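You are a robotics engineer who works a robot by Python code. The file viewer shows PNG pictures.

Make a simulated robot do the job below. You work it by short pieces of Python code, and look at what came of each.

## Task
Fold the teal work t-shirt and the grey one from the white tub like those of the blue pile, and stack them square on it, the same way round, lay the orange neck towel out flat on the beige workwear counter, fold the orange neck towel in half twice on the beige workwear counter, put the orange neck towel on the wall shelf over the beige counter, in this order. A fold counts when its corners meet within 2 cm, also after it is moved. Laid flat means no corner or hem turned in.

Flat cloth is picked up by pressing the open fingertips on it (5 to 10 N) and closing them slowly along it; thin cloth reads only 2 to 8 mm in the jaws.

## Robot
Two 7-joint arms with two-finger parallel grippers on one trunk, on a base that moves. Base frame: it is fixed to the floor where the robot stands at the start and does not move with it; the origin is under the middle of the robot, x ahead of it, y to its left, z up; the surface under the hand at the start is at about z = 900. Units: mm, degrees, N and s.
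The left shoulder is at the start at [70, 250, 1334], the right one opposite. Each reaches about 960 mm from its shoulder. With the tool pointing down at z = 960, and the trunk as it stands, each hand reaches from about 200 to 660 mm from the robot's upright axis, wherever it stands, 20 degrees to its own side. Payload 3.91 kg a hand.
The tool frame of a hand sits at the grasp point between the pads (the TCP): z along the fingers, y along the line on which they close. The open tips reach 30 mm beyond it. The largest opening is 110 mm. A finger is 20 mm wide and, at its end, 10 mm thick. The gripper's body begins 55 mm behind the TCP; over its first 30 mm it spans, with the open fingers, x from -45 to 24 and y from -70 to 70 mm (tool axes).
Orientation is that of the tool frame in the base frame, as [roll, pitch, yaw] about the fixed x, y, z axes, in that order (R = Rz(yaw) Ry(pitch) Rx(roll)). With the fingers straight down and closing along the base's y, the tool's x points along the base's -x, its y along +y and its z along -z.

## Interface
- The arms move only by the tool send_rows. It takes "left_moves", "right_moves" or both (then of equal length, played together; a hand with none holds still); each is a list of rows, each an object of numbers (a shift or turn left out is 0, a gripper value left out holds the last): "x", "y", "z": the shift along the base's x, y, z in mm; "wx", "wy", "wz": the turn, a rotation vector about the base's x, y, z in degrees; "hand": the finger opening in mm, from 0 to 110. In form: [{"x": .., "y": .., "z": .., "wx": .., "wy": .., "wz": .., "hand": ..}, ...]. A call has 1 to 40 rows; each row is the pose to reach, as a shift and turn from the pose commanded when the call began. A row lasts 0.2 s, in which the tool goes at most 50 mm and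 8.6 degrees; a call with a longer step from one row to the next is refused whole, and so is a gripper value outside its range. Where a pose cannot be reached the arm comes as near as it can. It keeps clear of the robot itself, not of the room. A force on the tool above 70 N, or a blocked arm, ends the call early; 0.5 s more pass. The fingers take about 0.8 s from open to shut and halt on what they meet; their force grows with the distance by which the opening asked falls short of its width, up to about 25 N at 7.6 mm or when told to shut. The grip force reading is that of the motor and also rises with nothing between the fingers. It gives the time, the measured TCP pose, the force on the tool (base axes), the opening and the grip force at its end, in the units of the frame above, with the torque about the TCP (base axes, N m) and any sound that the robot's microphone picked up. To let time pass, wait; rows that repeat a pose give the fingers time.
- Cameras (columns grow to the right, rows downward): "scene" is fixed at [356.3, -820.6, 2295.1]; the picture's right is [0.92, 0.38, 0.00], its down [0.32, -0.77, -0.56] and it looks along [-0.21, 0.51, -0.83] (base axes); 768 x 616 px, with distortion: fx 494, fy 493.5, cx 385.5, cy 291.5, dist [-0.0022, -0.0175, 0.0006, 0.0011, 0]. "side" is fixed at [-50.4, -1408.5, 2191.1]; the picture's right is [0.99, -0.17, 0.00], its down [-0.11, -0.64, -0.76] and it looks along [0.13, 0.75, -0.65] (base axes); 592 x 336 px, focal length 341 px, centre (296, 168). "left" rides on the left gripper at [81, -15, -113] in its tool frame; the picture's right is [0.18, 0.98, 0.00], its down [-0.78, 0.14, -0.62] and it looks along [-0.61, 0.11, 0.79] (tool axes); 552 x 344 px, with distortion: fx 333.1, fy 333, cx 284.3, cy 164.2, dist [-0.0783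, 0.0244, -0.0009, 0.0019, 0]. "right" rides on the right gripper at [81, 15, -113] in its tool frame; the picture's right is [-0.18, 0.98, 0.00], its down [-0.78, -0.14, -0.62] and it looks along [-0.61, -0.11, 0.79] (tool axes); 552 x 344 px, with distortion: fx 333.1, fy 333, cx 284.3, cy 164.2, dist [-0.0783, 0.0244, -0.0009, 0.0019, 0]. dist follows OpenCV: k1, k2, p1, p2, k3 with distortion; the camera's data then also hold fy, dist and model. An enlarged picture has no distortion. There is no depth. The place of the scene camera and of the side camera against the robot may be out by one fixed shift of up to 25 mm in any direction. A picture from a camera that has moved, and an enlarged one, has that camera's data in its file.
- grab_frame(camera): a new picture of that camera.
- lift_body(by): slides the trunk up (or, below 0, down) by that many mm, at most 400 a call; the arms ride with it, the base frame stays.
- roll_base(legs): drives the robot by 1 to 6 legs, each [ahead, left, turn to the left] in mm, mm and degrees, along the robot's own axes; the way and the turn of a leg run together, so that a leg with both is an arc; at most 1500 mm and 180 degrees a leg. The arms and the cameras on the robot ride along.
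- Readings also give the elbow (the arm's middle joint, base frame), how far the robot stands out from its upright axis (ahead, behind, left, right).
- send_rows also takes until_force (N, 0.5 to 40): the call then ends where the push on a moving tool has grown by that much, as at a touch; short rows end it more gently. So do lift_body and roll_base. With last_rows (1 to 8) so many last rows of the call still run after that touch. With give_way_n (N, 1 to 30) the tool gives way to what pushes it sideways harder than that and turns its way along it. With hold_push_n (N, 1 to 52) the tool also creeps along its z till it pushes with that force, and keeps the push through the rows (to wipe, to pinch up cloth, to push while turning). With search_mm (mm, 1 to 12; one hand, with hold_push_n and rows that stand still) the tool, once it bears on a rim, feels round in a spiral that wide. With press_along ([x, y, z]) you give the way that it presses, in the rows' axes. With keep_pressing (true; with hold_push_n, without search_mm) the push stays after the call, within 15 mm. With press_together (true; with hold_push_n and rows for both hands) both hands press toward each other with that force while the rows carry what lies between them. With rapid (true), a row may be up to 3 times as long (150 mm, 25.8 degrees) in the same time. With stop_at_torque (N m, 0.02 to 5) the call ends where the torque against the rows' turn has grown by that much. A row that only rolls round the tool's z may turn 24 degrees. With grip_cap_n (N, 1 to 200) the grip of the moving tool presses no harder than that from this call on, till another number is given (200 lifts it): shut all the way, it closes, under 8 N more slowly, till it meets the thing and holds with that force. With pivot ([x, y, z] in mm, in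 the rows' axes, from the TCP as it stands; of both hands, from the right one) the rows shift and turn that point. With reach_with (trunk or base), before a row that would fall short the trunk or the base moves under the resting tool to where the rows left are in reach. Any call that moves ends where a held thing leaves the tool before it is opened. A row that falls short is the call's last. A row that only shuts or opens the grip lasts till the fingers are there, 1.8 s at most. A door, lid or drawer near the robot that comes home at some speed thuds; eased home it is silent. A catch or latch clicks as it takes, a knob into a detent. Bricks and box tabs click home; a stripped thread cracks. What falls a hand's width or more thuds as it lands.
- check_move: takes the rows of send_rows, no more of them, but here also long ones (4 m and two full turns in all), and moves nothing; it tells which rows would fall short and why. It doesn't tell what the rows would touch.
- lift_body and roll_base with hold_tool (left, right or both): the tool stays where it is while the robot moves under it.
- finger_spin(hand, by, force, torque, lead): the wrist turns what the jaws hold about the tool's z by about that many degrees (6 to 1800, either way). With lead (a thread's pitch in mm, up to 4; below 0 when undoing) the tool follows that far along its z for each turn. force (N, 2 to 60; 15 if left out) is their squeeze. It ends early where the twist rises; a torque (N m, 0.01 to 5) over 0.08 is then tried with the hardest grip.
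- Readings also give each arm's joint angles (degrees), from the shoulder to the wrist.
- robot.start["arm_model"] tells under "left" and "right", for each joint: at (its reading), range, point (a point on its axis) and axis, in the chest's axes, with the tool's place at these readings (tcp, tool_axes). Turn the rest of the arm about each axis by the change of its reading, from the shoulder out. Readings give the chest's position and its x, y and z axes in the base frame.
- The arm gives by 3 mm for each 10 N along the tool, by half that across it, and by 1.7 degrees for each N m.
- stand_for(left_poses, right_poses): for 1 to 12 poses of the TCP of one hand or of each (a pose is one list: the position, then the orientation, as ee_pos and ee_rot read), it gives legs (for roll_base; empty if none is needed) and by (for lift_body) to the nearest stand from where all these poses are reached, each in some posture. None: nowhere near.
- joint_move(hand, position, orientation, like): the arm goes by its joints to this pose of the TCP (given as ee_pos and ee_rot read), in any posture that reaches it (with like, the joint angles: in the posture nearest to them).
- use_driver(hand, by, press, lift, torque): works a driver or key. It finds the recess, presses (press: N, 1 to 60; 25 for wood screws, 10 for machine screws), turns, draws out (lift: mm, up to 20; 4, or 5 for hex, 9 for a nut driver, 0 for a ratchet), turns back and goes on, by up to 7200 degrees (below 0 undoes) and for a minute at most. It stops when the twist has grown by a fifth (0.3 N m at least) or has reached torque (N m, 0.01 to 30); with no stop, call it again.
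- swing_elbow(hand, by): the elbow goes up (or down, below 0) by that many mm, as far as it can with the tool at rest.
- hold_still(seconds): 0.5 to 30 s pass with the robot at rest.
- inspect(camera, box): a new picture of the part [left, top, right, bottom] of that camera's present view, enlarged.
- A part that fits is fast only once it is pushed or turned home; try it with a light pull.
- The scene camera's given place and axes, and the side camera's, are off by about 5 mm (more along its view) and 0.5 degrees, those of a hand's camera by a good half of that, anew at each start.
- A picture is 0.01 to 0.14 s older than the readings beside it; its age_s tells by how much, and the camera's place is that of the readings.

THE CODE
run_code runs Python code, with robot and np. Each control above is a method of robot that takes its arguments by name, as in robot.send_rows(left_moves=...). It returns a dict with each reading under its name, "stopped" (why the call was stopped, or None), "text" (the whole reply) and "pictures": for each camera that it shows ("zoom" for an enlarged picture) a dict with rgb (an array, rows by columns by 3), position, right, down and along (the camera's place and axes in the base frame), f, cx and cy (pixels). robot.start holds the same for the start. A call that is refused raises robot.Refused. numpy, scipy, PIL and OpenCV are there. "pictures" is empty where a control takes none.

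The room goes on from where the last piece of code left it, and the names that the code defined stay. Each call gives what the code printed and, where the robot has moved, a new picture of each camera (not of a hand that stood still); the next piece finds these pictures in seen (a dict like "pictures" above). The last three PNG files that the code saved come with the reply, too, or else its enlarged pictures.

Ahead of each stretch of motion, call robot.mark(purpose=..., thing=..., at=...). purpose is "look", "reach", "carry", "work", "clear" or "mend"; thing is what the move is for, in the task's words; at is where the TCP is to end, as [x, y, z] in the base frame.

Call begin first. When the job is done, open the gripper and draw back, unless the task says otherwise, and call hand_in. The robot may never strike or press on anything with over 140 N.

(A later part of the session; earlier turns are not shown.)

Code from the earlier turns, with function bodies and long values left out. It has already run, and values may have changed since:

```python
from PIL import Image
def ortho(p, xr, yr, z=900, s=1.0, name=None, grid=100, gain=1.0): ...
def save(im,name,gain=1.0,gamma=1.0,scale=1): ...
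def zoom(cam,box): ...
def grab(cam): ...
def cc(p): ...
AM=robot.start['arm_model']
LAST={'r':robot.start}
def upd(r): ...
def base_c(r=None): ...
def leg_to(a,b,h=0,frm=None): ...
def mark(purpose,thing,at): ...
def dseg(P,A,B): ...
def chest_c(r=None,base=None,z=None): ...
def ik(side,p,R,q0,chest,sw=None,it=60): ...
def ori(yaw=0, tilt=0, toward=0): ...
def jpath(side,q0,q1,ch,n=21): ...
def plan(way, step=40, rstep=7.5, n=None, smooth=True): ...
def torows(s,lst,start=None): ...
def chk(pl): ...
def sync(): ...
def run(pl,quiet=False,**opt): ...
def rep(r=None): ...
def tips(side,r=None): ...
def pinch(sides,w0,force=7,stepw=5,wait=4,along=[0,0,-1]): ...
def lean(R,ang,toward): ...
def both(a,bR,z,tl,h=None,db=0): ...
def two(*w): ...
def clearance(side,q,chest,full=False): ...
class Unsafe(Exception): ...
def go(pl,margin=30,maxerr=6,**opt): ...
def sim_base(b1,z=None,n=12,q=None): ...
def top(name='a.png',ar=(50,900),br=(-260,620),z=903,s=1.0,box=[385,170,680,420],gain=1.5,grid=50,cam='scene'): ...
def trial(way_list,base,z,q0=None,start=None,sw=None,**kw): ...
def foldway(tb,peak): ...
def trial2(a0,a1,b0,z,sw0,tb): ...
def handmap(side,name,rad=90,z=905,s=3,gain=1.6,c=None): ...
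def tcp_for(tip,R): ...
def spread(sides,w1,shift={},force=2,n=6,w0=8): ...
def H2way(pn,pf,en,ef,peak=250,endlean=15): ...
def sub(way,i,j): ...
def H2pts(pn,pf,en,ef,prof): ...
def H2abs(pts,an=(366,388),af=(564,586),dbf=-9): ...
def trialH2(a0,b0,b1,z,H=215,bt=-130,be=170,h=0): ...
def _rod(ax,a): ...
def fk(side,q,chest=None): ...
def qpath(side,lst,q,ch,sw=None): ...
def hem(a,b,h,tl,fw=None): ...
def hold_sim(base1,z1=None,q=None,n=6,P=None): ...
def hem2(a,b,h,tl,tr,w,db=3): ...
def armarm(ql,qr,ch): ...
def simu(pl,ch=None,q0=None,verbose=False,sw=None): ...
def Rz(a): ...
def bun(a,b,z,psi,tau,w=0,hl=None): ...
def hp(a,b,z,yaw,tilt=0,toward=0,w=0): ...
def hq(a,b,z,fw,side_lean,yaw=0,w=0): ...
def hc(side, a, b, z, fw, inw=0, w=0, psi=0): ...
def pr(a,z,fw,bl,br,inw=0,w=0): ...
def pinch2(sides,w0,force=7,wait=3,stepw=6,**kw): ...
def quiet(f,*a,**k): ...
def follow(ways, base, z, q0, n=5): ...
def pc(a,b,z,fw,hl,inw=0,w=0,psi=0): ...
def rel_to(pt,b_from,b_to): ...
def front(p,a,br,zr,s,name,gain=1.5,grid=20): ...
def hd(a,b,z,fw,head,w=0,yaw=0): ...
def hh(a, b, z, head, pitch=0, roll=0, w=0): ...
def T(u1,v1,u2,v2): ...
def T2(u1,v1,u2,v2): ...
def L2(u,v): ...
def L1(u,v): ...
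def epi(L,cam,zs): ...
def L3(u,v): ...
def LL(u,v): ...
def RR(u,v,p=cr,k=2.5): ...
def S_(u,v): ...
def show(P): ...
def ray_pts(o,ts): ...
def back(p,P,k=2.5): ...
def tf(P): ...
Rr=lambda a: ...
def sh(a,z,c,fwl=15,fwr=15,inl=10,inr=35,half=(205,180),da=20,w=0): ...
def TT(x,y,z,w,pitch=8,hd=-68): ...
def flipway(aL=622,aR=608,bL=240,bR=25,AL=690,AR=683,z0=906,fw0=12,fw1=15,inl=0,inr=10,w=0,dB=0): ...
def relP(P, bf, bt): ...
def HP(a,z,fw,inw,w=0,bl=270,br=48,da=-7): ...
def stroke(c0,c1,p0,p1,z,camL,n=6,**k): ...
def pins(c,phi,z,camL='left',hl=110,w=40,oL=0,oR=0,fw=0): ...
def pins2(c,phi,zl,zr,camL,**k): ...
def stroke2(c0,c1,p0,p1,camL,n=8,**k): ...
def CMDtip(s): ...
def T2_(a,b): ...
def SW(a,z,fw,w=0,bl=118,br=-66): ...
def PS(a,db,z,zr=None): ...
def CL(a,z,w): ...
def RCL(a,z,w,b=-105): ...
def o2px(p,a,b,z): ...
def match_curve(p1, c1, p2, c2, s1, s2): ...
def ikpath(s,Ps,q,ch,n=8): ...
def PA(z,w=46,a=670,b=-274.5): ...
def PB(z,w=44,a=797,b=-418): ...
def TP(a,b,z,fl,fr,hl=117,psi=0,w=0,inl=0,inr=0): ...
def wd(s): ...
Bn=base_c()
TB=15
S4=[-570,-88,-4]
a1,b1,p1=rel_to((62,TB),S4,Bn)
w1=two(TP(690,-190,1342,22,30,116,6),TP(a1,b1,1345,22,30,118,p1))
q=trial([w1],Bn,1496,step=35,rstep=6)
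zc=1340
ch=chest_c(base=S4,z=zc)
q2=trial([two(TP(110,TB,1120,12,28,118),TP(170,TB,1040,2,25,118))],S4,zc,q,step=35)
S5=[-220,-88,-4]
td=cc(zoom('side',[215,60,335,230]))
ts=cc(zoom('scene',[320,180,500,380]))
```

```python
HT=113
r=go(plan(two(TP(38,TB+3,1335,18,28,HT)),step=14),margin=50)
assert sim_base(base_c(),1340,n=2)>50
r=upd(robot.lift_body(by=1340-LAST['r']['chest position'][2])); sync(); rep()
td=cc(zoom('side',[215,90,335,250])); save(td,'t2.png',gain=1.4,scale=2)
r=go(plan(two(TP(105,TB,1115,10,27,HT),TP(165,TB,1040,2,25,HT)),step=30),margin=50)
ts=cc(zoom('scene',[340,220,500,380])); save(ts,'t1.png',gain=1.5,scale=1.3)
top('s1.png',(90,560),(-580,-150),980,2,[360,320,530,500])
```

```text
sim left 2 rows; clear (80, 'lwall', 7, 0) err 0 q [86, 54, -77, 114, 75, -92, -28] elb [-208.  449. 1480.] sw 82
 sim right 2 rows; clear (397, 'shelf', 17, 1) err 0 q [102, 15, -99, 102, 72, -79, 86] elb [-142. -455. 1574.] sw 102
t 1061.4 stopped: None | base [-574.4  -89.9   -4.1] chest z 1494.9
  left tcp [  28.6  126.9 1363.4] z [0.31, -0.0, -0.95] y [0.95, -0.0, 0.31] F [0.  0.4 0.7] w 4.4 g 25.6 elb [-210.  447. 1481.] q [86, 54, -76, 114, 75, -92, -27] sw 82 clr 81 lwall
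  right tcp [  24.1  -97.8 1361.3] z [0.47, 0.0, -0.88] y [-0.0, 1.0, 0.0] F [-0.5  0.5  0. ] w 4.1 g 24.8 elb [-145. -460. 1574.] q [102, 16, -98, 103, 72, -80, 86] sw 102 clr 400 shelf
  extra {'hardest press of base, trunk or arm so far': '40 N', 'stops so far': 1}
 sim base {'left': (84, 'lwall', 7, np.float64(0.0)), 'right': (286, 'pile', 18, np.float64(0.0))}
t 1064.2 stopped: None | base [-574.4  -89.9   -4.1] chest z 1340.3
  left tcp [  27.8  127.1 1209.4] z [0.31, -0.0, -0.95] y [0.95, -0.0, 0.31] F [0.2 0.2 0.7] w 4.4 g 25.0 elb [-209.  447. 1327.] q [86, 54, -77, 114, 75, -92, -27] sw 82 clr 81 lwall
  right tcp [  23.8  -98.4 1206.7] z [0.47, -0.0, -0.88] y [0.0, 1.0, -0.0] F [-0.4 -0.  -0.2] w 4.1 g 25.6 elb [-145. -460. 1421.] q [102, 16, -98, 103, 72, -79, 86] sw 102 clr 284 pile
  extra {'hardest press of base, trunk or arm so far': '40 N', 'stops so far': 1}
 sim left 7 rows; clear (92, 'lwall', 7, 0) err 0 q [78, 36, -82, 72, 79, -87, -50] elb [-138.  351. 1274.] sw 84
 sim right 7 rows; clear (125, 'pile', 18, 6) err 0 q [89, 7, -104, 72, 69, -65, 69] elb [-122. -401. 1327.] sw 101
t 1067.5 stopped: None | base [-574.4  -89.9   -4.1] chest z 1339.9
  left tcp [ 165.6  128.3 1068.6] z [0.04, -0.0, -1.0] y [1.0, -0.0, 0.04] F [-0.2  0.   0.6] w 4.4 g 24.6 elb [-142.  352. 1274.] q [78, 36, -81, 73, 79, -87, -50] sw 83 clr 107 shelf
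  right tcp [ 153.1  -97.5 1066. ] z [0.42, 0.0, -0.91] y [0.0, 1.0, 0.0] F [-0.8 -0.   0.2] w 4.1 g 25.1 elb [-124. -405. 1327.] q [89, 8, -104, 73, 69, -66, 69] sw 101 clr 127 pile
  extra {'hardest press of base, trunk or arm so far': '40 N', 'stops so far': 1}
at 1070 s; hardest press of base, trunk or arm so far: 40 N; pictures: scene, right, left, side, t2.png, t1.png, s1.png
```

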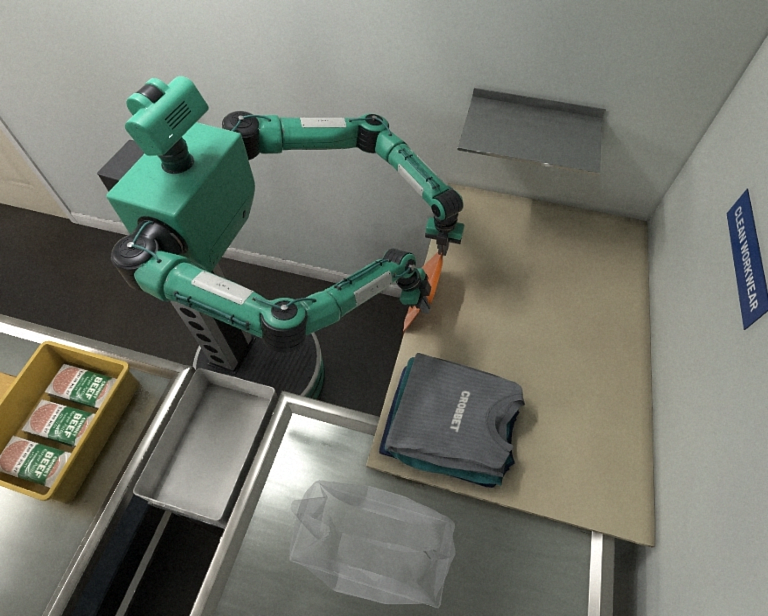

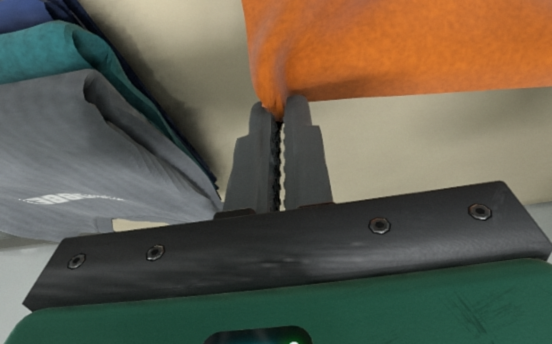

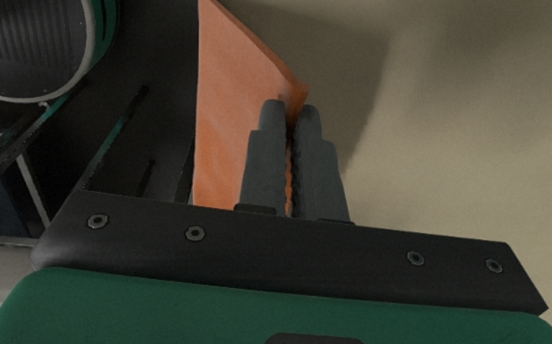

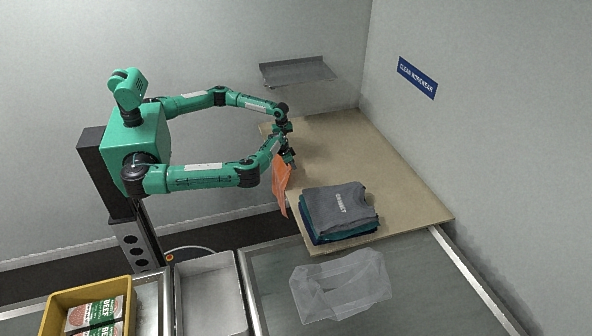

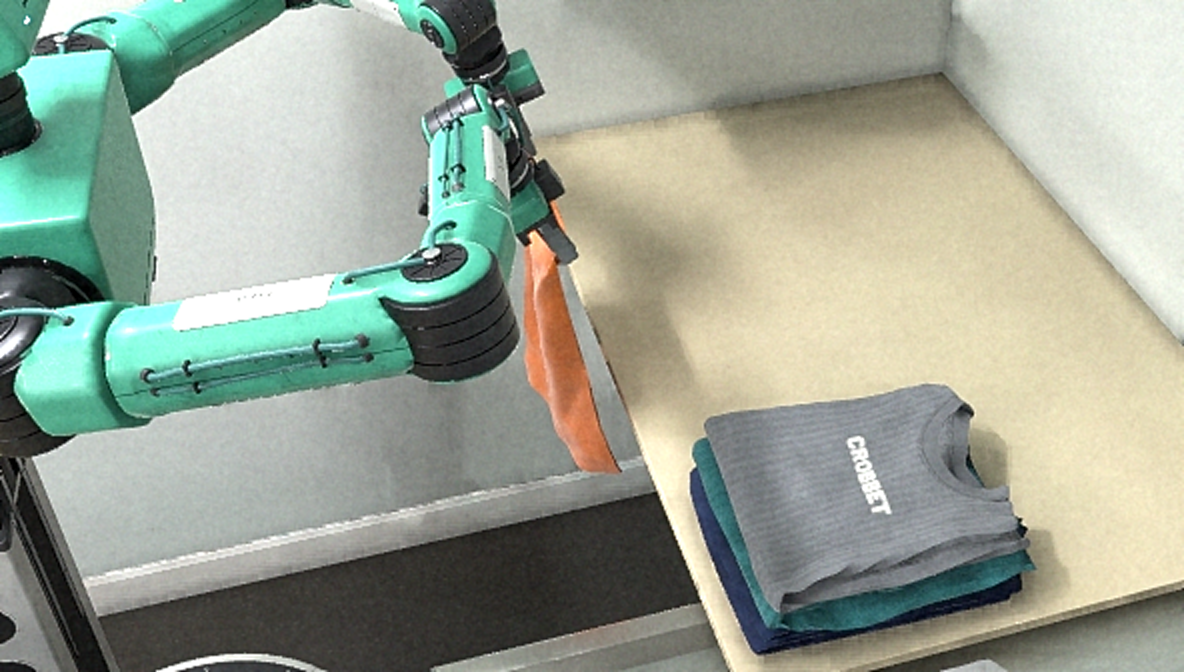

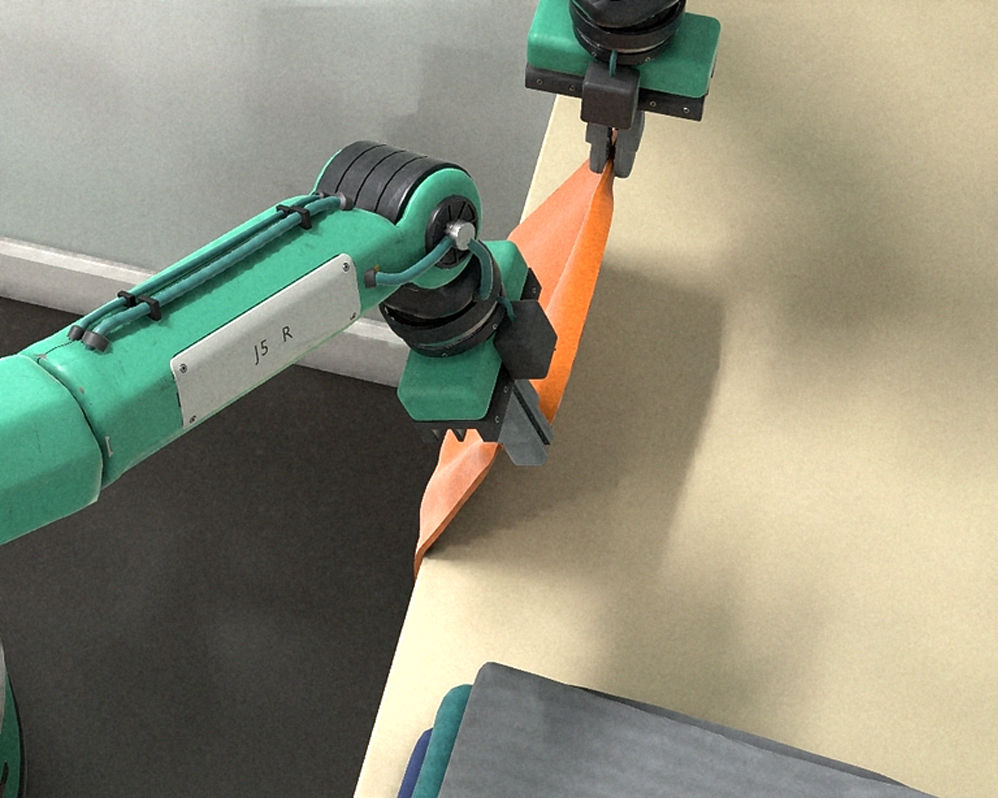

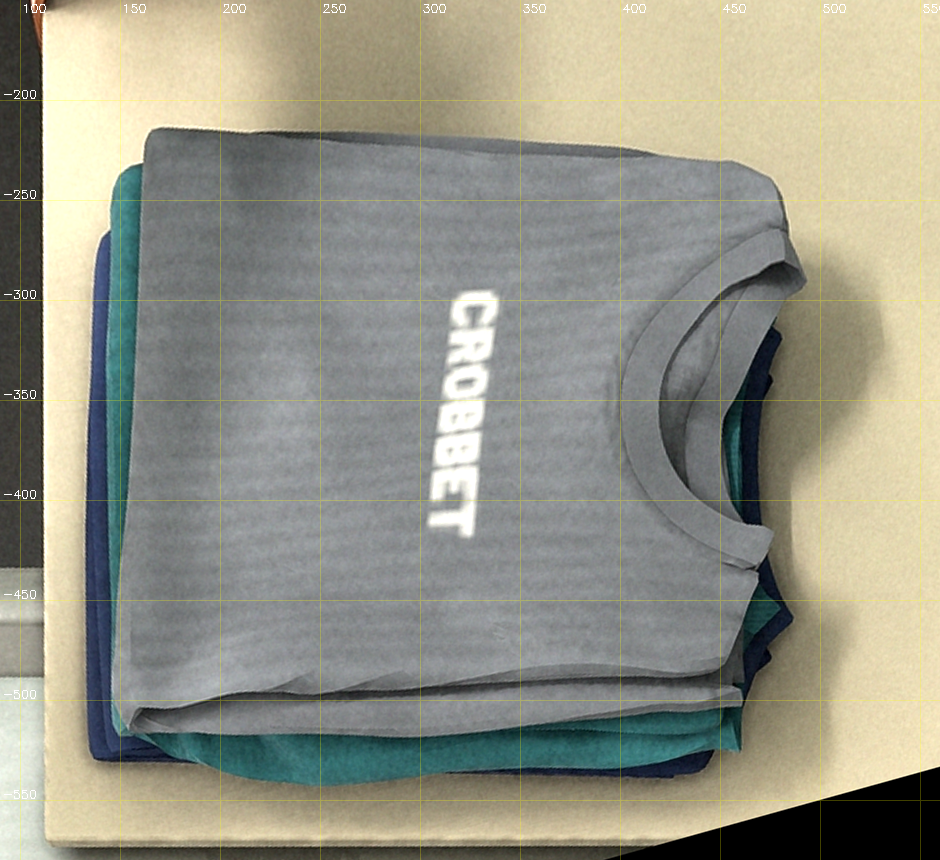

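```python
mark('work','orange neck towel',[550,15,940])
r=upd(robot.swing_elbow(hand='left',by=-135)); sync(); rep()
b=base_c(); S5=[b[0]+335,-89,b[2]]
assert sim_base(S5)>45
r=upd(robot.roll_base(legs=[leg_to(*S5)])); sync(); rep(); print(tips('left'),tips('right'))
top('s1.png',(80,680),(-250,300),904,1.6,[380,220,600,420])
td=cc(zoom('side',[265,110,385,220])); save(td,'t2.png',gain=1.4,scale=2)
```

```text
t 1072.2 stopped: None | base [-574.4  -89.9   -4.1] chest z 1339.6
  left tcp [ 165.9  127.8 1068.5] z [0.03, 0.0, -1.0] y [1.0, 0.0, 0.03] F [-0.3  0.2  0.4] w 4.4 g 25.2 elb [-161.  279. 1138.] q [55, 23, -34, 73, 43, -110, -62] sw 40 clr 109 shelf
  right tcp [ 153.4  -98.  1065.6] z [0.42, 0.0, -0.91] y [0.0, 1.0, 0.0] F [-1.1  0.3  0.4] w 4.1 g 25.1 elb [-124. -404. 1327.] q [89, 8, -104, 73, 69, -66, 69] sw 101 clr 127 pile
  extra {'hardest press of base, trunk or arm so far': '40 N', 'stops so far': 1}
 sim base {'left': (72, 'shelf', 6, np.float64(1.0)), 'right': (127, 'pile', 18, np.float64(0.09))}
t 1075.8 stopped: None | base [-246.7  -85.8   -4. ] chest z 1339.5
  left tcp [ 496.1  130.3 1068.1] z [0.03, 0.0, -1.0] y [1.0, 0.0, 0.03] F [-0.2  0.3  0.4] w 4.4 g 25.1 elb [ 168.  281. 1139.] q [55, 23, -34, 73, 43, -110, -62] sw 40 clr 71 shelf
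  right tcp [ 484.3  -95.2 1065.2] z [0.42, 0.0, -0.91] y [-0.0, 1.0, 0.0] F [-0.8  0.3  0.3] w 4.1 g 25.0 elb [ 206. -403. 1327.] q [89, 8, -104, 73, 69, -66, 69] sw 101 clr 127 pile
  extra {'hardest press of base, trunk or arm so far': '40 N', 'stops so far': 1}
[ 497.1  130.4 1038.1] [ 496.9  -95.1 1037.9]
at 1076 s; hardest press of base, trunk or arm so far: 40 N; pictures: scene, right, left, side, s1.png, t2.png
```

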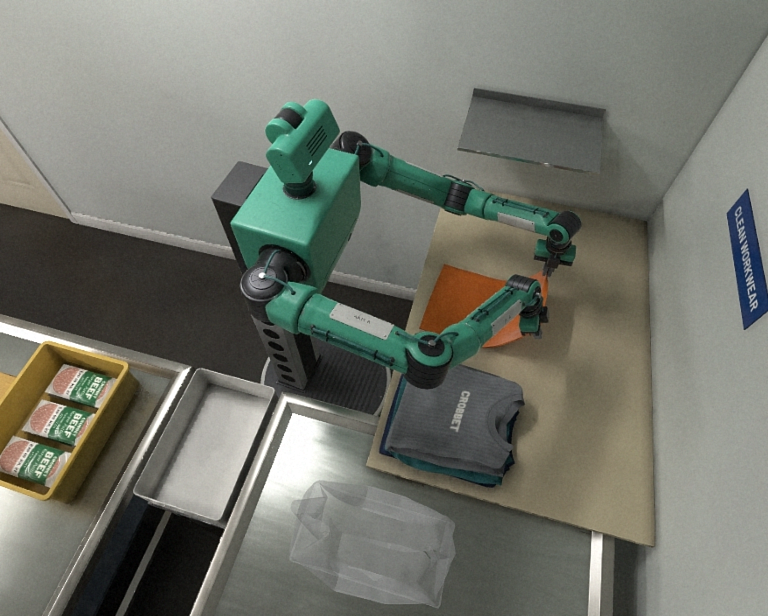

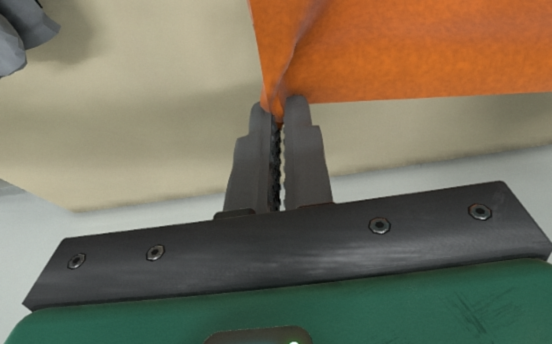

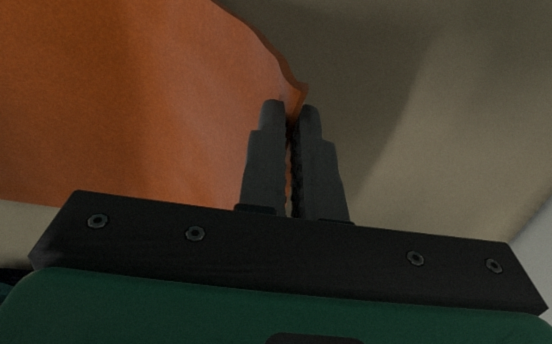

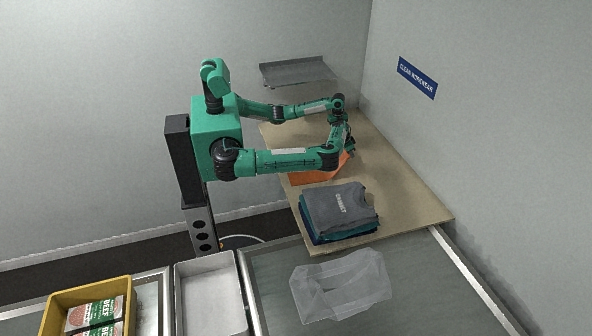

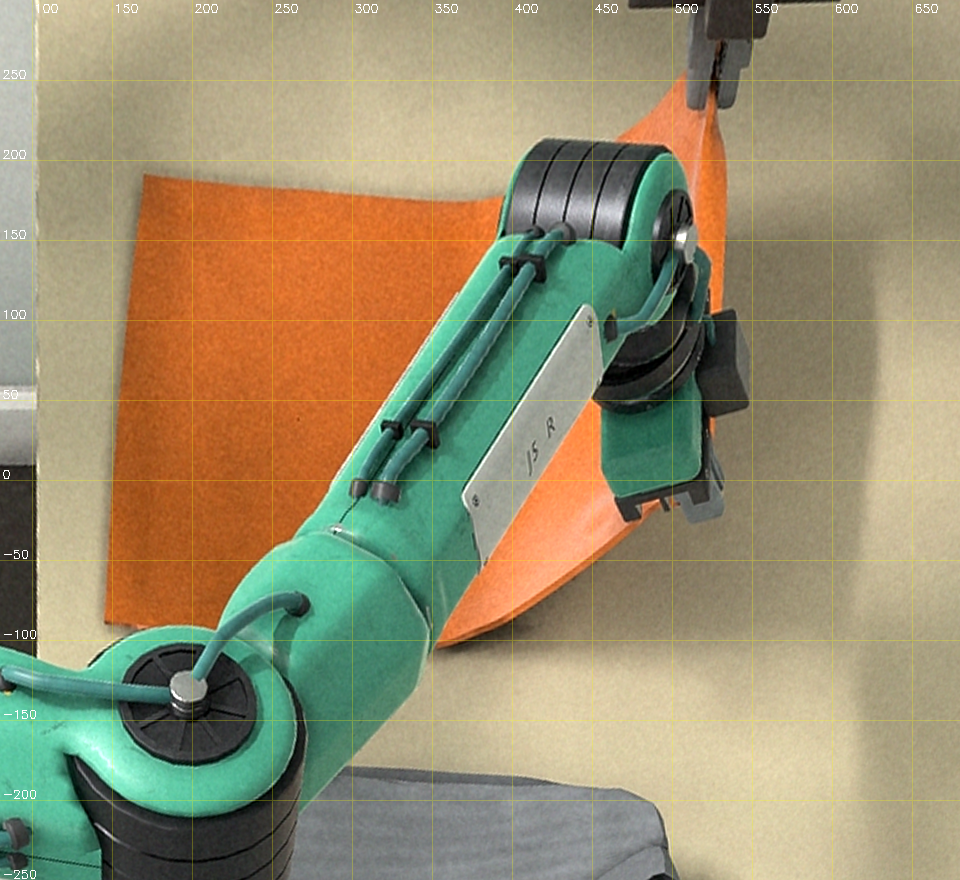

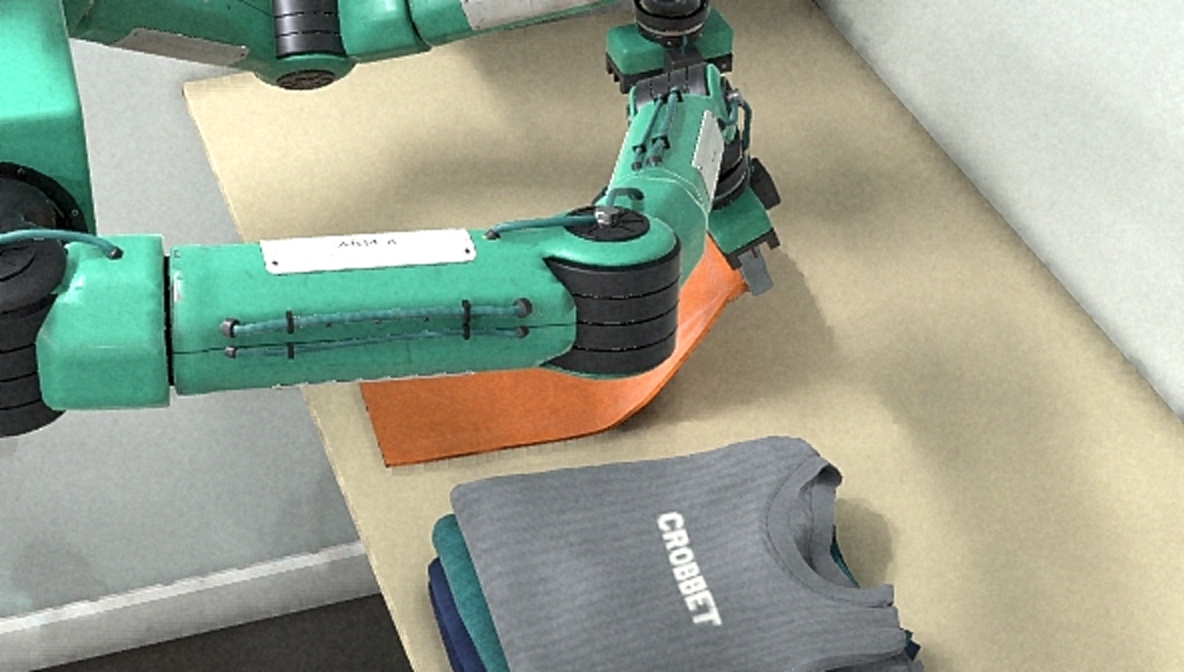

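```python
def TQ(al,bl,ar,br,z,fl,fr,w=0,zr=5):
    return (hc('left',al,bl,z,fl,0,w,-3),hq(ar,br,z+zr,fr,0,-3,w))
pl=plan(two(TQ(540,138,543,-88,985,-2,23,zr=2),TQ(562,143,567,-82,935,-5,21),TQ(568,145,572,-81,909,-6,20)),step=18)
r=go(pl,margin=35,maxerr=8)
top('s1.png',(80,680),(-250,300),904,1.6,[380,220,600,420])
pL=grab('left'); pR=grab('right')
Image.fromarray(np.clip(np.hstack([pL['rgb']*1.4,pR['rgb']*1.0]).astype(float)*1.4,0,255).astype(np.uint8)).save('lr.png')
```

```text
sim left 9 rows; clear (69, 'counter', 17, 8) err 1 q [72, 5, -40, 6, 40, -82, -90] elb [ 234.  151. 1230.] sw -76
 sim right 9 rows; clear (75, 'counter', 18, 8) err 0 q [74, -13, -101, 24, 77, -57, 42] elb [ 191. -260. 1230.] sw 94
t 1078.4 stopped: None | base [-246.7  -85.8   -4. ] chest z 1340.6
  left tcp [574.5 143.7 940.2] z [-0.1, 0.01, -1.0] y [0.99, -0.05, -0.1] F [-0.3  0.   0.9] w 4.4 g 24.5 elb [ 234.  138. 1245.] q [74, 3, -42, 1, 42, -80, -92] sw -138 clr 72 counter
  right tcp [562.7 -80.4 942.3] z [0.35, -0.0, -0.94] y [0.05, 1.0, 0.01] F [-0.6 -0.2  1.8] w 4.1 g 24.9 elb [ 188. -264. 1231.] q [74, -12, -99, 25, 74, -57, 43] sw 92 clr 78 counter
  extra {'hardest press of base, trunk or arm so far': '40 N', 'stops so far': 1}
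at 1078 s; hardest press of base, trunk or arm so far: 40 N; pictures: scene, right, left, side, s1.png, lr.png
```

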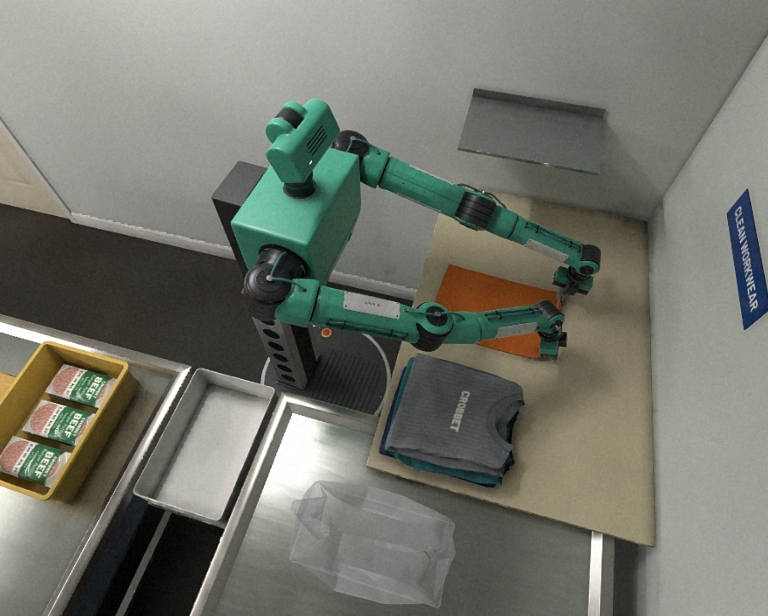

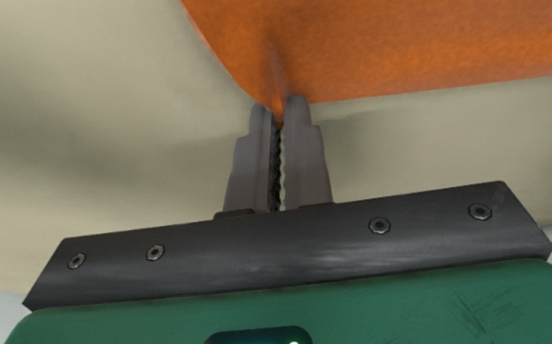

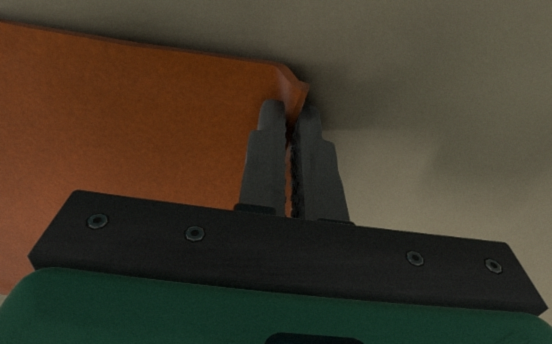

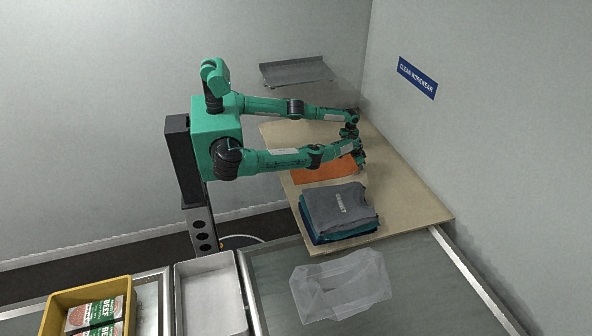

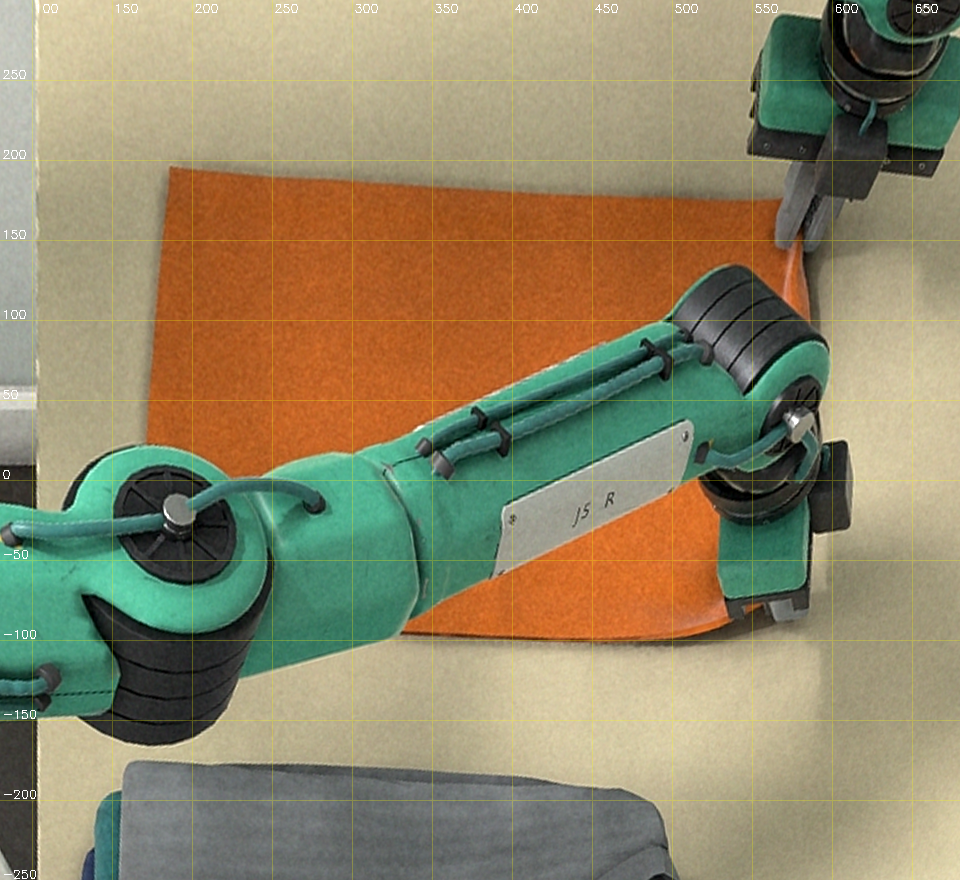

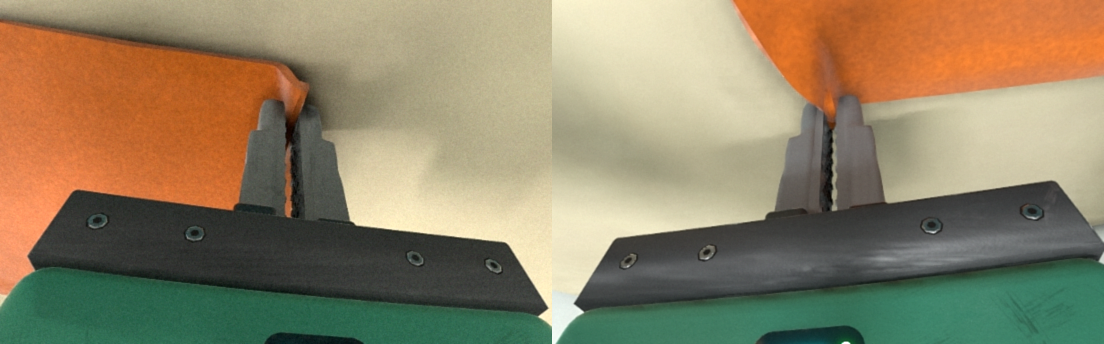

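```python
mark('clear','orange neck towel',[560,30,1030])
seq=[(hc('left',569,145,911,-5,0,16,-3),hq(572,-83,915,20,0,-3,16)),(hc('left',570,145,914,-4,0,30,-3),hq(572,-86,918,20,0,-3,30)),(hc('left',570,145,922,-3,0,40,-3),hq(572,-88,926,20,0,-3,40)),(hc('left',568,145,940,-2,0,44,-3),hq(570,-88,944,19,0,-3,44))]
pl=two(*seq)
p2=None
r=go(pl,margin=35,maxerr=8,quiet=True)
r=go(plan(two((hc('left',550,146,985,3,0,44,-3),hp(548,-86,990,30,8,0,44)),(hc('left',520,146,1000,5,0,44,-3),hc('right',515,-80,1000,5,0,44,-3))),step=30,rstep=8),margin=35,maxerr=8)
top('s1.png',(80,680),(-250,300),904,1.6,[380,220,600,420])
pL=handmap('left','l.png',rad=90,z=904,s=3.5,gain=2.0,c=[560,130]); pR=handmap('right','r.png',rad=90,z=904,s=3.5,gain=1.5,c=[560,-70])
```

```text
sim left 4 rows; clear (-405, 'lwall', 19, 3) err 1961 q [169, 85, 28, 3, 120, -114, -171] elb [-136.  557. 1372.] sw 73
 sim right 4 rows; clear (73, 'pile', 18, 1) err 0 q [76, -9, -98, 30, 75, -61, 44] elb [ 199. -285. 1246.] sw 92
Traceback (most recent call last):
  File "code383", line 5, in <module>
    r=go(pl,margin=35,maxerr=8,quiet=True)
  File "code24", line 25, in go
    if o['clear']<margin or o['err']>maxerr: raise Unsafe('not run: clearance %s, ik error %s'%(o['clear'],o['err']))
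                                             ^^^^^^^^^^^^^^^^^^^^^^^^^^^^^^^^^^^^^^^^^^^^^^^^^^^^^^^^^^^^^^^^^^^^^^^^
Unsafe: not run: clearance -405, ik error 1961.4491047656757
at 1078 s; hardest press of base, trunk or arm so far: 40 N; pictures: none, as the robot has not moved
```

```python
print(AM['left']['range'], LAST['r']['left_joint angles'])
seq=[(hc('left',568,145,912,-4,0,16,-3),hq(572,-83,915,20,0,-3,16)),(hc('left',568,145,915,-3,0,30,-3),hq(572,-86,918,20,0,-3,30)),(hc('left',568,145,923,-1,0,40,-3),hq(572,-88,926,20,0,-3,40)),(hc('left',566,145,940,1,0,44,-3),hq(570,-88,944,19,0,-3,44))]
pl=two(*seq)
t=robot.check_move(**{s+'_moves':torows(s,l) for s,l in pl.items()})['text']; print(t[:300])
q0=np.array(LAST['r']['left_joint angles'],float); q0[3]=14; q0[0]-=5; q0[1]+=4
o=simu(pl,q0={'left':q0})
if 'every row is in reach' in t and o['clear']>35:
    r=run(pl)
    pL=grab('left'); pR=grab('right')
    Image.fromarray(np.clip(np.hstack([pL['rgb']*1.4,pR['rgb']*1.0]).astype(float)*1.4,0,255).astype(np.uint8)).save('lr.png')
```

```text
[[-66.0, 170.0], [-23.0, 147.0], [-147.0, 147.0], [2.0, 144.0], [-164.0, 164.0], [-115.0, 115.0], [-172.0, 172.0]] [74.0, 3.0, -41.5, 1.0, 42.0, -80.0, -91.5]
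every row is in reach
 sim left 4 rows; clear (73, 'counter', 17, 0) err 0 q [61, 16, -41, 40, 42, -90, -78] elb [ 202.  231. 1166.] sw 44
 sim right 4 rows; clear (73, 'pile', 18, 1) err 0 q [76, -9, -98, 30, 75, -61, 44] elb [ 199. -285. 1246.] sw 92
t 1080.6 stopped: None | base [-246.7  -85.8   -3.9] chest z 1339.6
  left tcp [558.7 146.8 971.2] z [0.01, 0.0, -1.0] y [1.0, -0.05, 0.01] F [0.1 0.4 0.6] w 43.7 g 0.0 elb [ 192.  237. 1156.] q [59, 17, -38, 45, 40, -93, -77] sw 42 clr 83 shelf
  right tcp [556.6 -88.6 973.5] z [0.32, 0.0, -0.95] y [0.05, 1.0, 0.02] F [-0.5 -0.   0.2] w 44.0 g 0.1 elb [ 199. -300. 1253.] q [78, -7, -101, 35, 77, -60, 48] sw 95 clr 78 pile
  extra {'hardest press of base, trunk or arm so far': '40 N', 'stops so far': 1}
at 1081 s; hardest press of base, trunk or arm so far: 40 N; pictures: scene, right, left, side, lr.png
```

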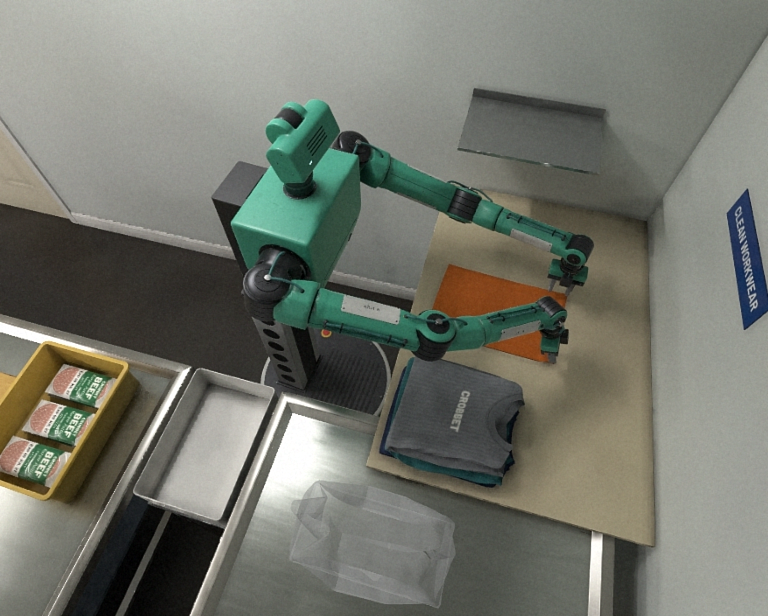

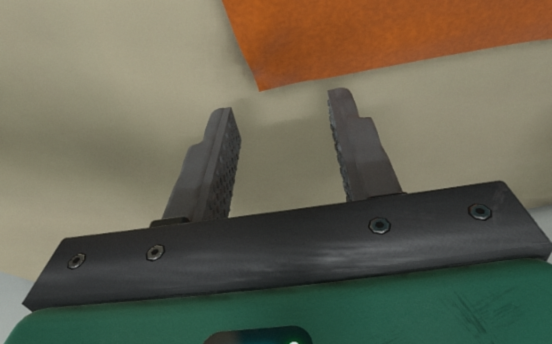

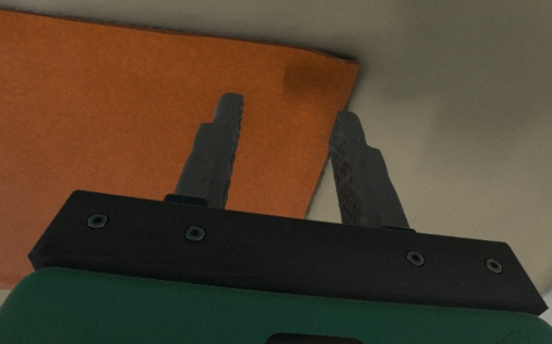

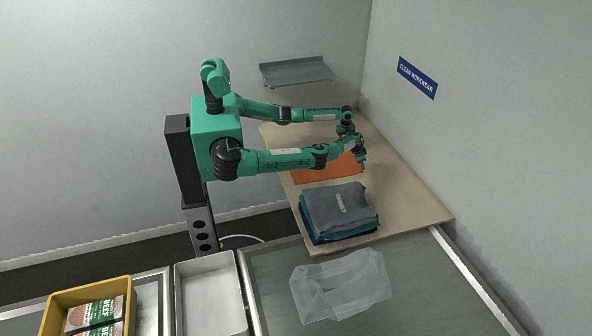

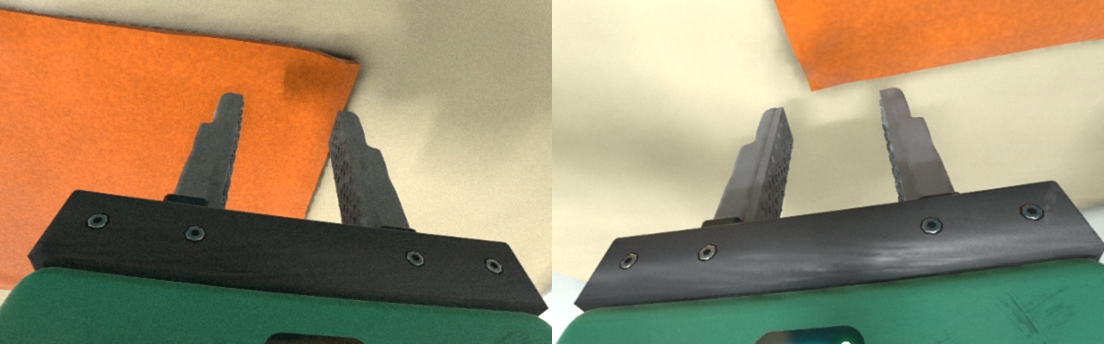

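```python
r=go(plan(two((hc('left',555,148,1000,3,0,46,-4),hp(552,-86,1000,35,8,0,46)),(hc('left',545,148,1020,3,0,46,-4),hc('right',525,-82,1020,3,0,46,-4))),step=30,rstep=8),margin=35,maxerr=8)
r=upd(robot.hold_still(seconds=1.0)); sync()
top('s1.png',(80,680),(-250,300),904,1.6,[380,220,600,420])
pL=handmap('left','l.png',rad=90,z=904,s=3.5,gain=2.0,c=[560,110]); pR=handmap('right','r.png',rad=90,z=904,s=3.5,gain=1.5,c=[560,-50])
```

```text
sim left 12 rows; clear (60, 'shelf', 7, 10) err 0 q [60, 21, -36, 58, 42, -102, -73] elb [ 191.  266. 1162.] sw 41
 sim right 12 rows; clear (87, 'pile', 18, 0) err 0 q [83, -9, -96, 31, 89, -80, -49] elb [ 208. -284. 1292.] sw 93
t 1083.5 stopped: None | base [-246.7  -85.8   -4. ] chest z 1338.9
  left tcp [ 543.3  148.  1049.4] z [0.05, -0.0, -1.0] y [1.0, -0.07, 0.05] F [-0.   0.6  0.8] w 46.6 g 0.1 elb [ 186.  267. 1160.] q [59, 21, -36, 59, 42, -102, -73] sw 41 clr 61 shelf
  right tcp [ 524.4  -81.  1050.2] z [0.05, -0.0, -1.0] y [-1.0, 0.07, -0.05] F [-0.7  0.6  0.4] w 47.0 g 0.1 elb [ 205. -290. 1293.] q [83, -9, -95, 33, 88, -80, -48] sw 92 clr 152 pile
  extra {'hardest press of base, trunk or arm so far': '40 N', 'stops so far': 1}
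left tips [ 544.9  147.7 1019.5]
right tips [ 525.6  -81.4 1019.8]
at 1085 s; hardest press of base, trunk or arm so far: 40 N; pictures: scene, right, left, side, s1.png, l.png, r.png
```

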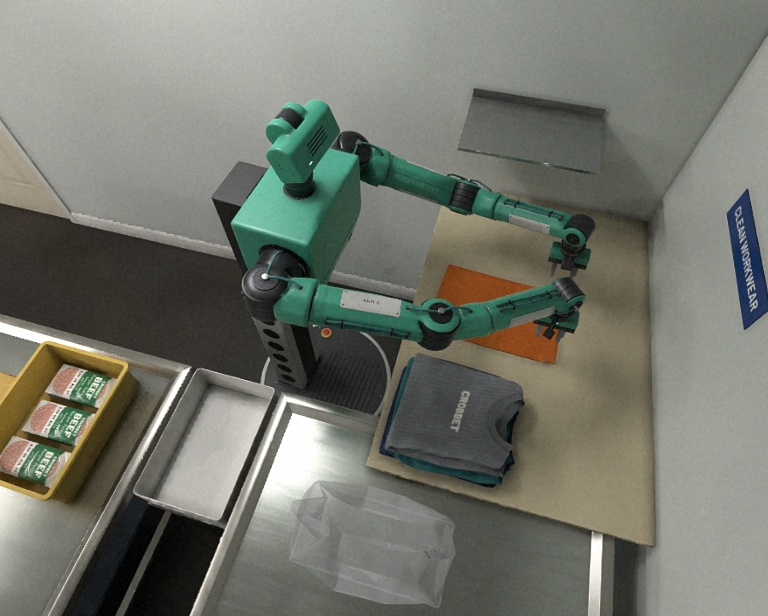

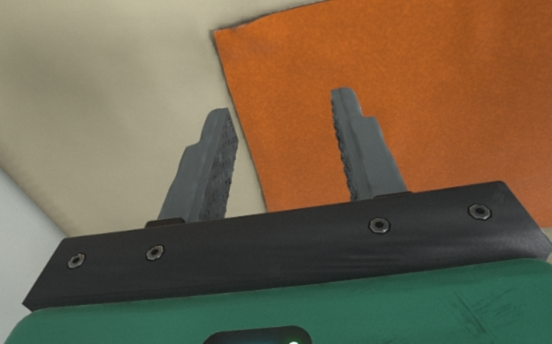

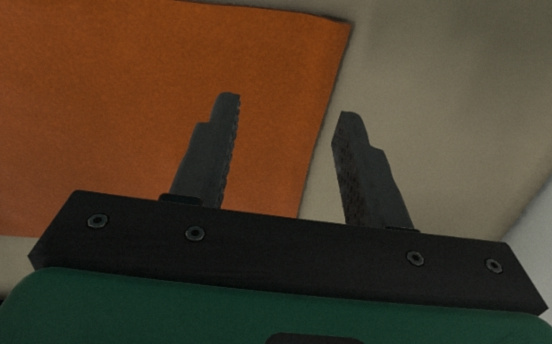

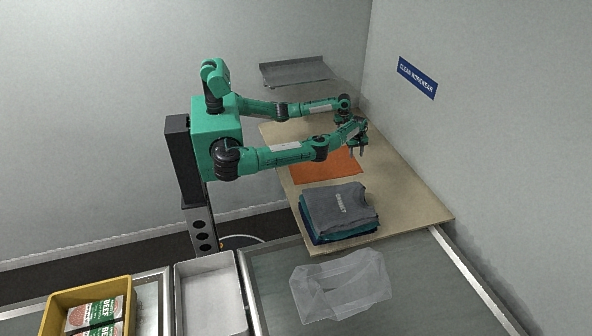

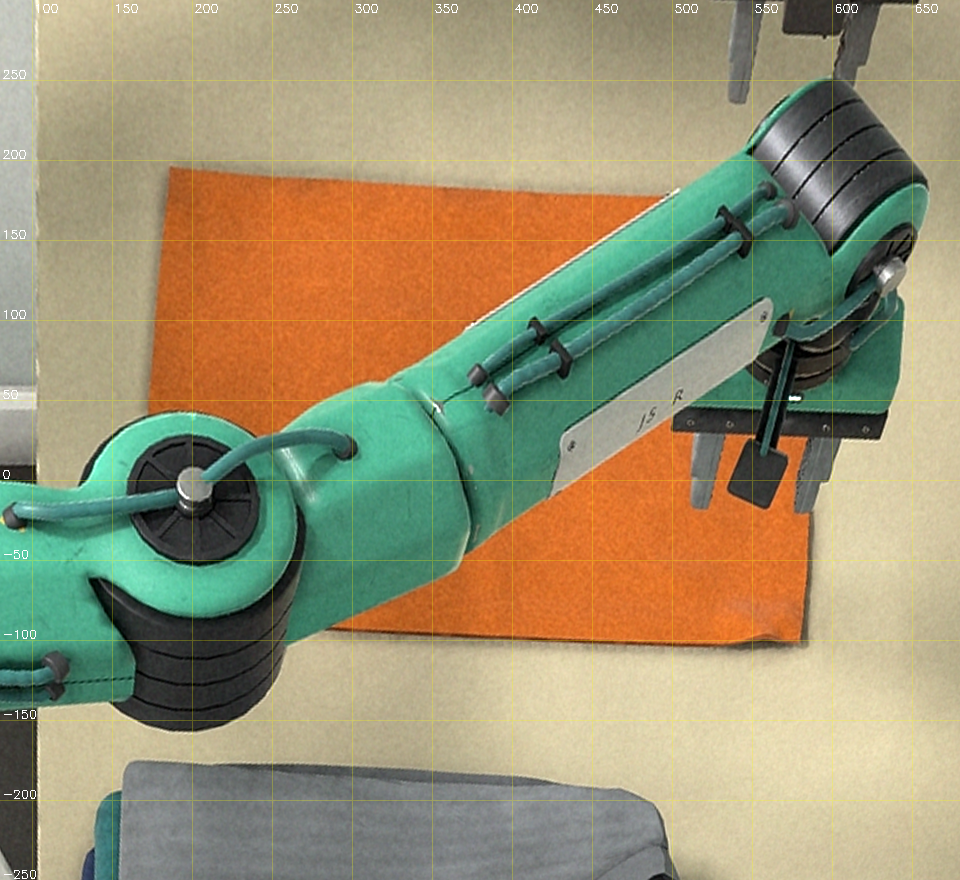

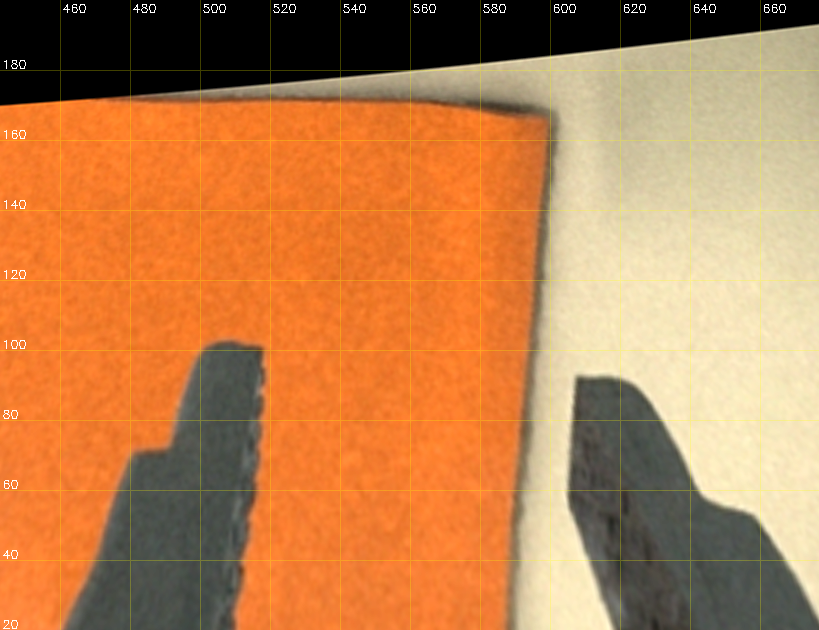

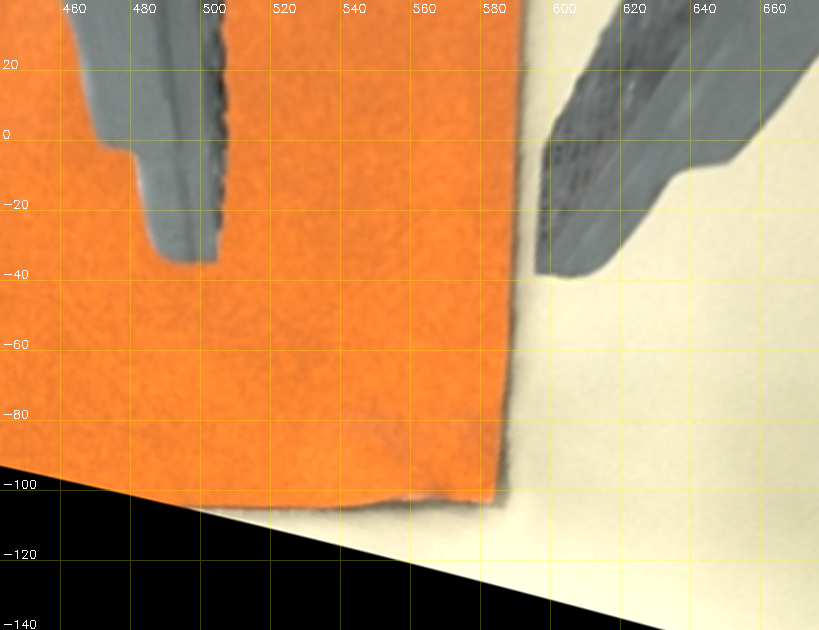

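```python
td=cc(zoom('side',[280,140,375,194])); save(td,'t2.png',gain=1.4,scale=2)
ortho(td,(120,640),(-160,60),904,2,'b.png',gain=1.4,grid=20)
def FP(a,b,z,fw,w=0,hl=113,psi=-3.2,inw=0): return pc(a,b,z,fw,hl,inw,w,psi)
for a0,zc in ((-190,1320),(-170,1330)):
    B=[a0,-86,-4]; print('==',B,zc)
    q=trial([two(FP(580,33,950,0),FP(580,33,904,0))],B,zc)
    q=trial([two(FP(565,34,960,5),FP(500,37,1040,15),FP(420,41,1070,22))],B,zc,q,step=30)
    B2=[a0-170,-86,-4]
    q=trial([two(FP(225,52,1040,32),FP(195,53,970,42),FP(190,53,920,48))],B2,zc,q,step=30)
```

```text
== [-190, -86, -4] 1320
 sim left 3 rows; clear (68, 'counter', 18, 2) err 0 q [56, 18, -38, 49, 40, -93, -75] elb [ 230.  247. 1117.] sw 42
 sim right 3 rows; clear (59, 'pile', 19, 2) err 13 q [74, -22, -95, 3, 89, -75, -65] elb [ 222. -198. 1219.] sw -91
 sim left 9 rows; clear (67, 'shelf', 11, 8) err 0 q [38, 37, -27, 115, 42, -107, -52] elb [ 123.  380. 1075.] sw 45
 sim right 9 rows; clear (82, 'counter', 17, 0) err 562 q [89, -22, -88, 3, 95, -91, -171] elb [ 235. -197. 1315.] sw -92
 sim left 19 rows; clear (23, 'counter', 18, 18) err 0 q [0, 44, -26, 124, 5, -64, -42] elb [-235.  427. 1026.] sw 54
 sim right 19 rows; clear (194, 'pile', 17, 0) err 888 q [115, -22, -86, 3, 93, -91, -171] elb [  31. -195. 1476.] sw -83
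== [-170, -86, -4] 1330
 sim left 3 rows; clear (68, 'counter', 18, 2) err 0 q [52, 20, -38, 55, 40, -95, -73] elb [ 234.  261. 1110.] sw 42
 sim right 3 rows; clear (67, 'pile', 19, 2) err 0 q [74, -16, -96, 16, 87, -75, -57] elb [ 253. -238. 1223.] sw 89
 sim left 9 rows; clear (64, 'shelf', 11, 8) err 0 q [35, 39, -26, 118, 42, -107, -51] elb [ 128.  387. 1078.] sw 46
 sim right 9 rows; clear (80, 'pile', 19, 0) err 0 q [93, 11, -101, 99, 69, -78, 1] elb [ 272. -426. 1346.] sw 99
 sim left 6 rows; clear (23, 'counter', 18, 5) err 0 q [-3, 44, -26, 125, 3, -63, -41] elb [-233.  431. 1037.] sw 55
 sim right 6 rows; clear (26, 'counter', 17, 5) err 0 q [80, 2, -123, 106, 25, -85, 35] elb [ 103. -363. 1248.] sw 104
at 1085 s; hardest press of base, trunk or arm so far: 40 N; pictures: t2.png, b.png
```

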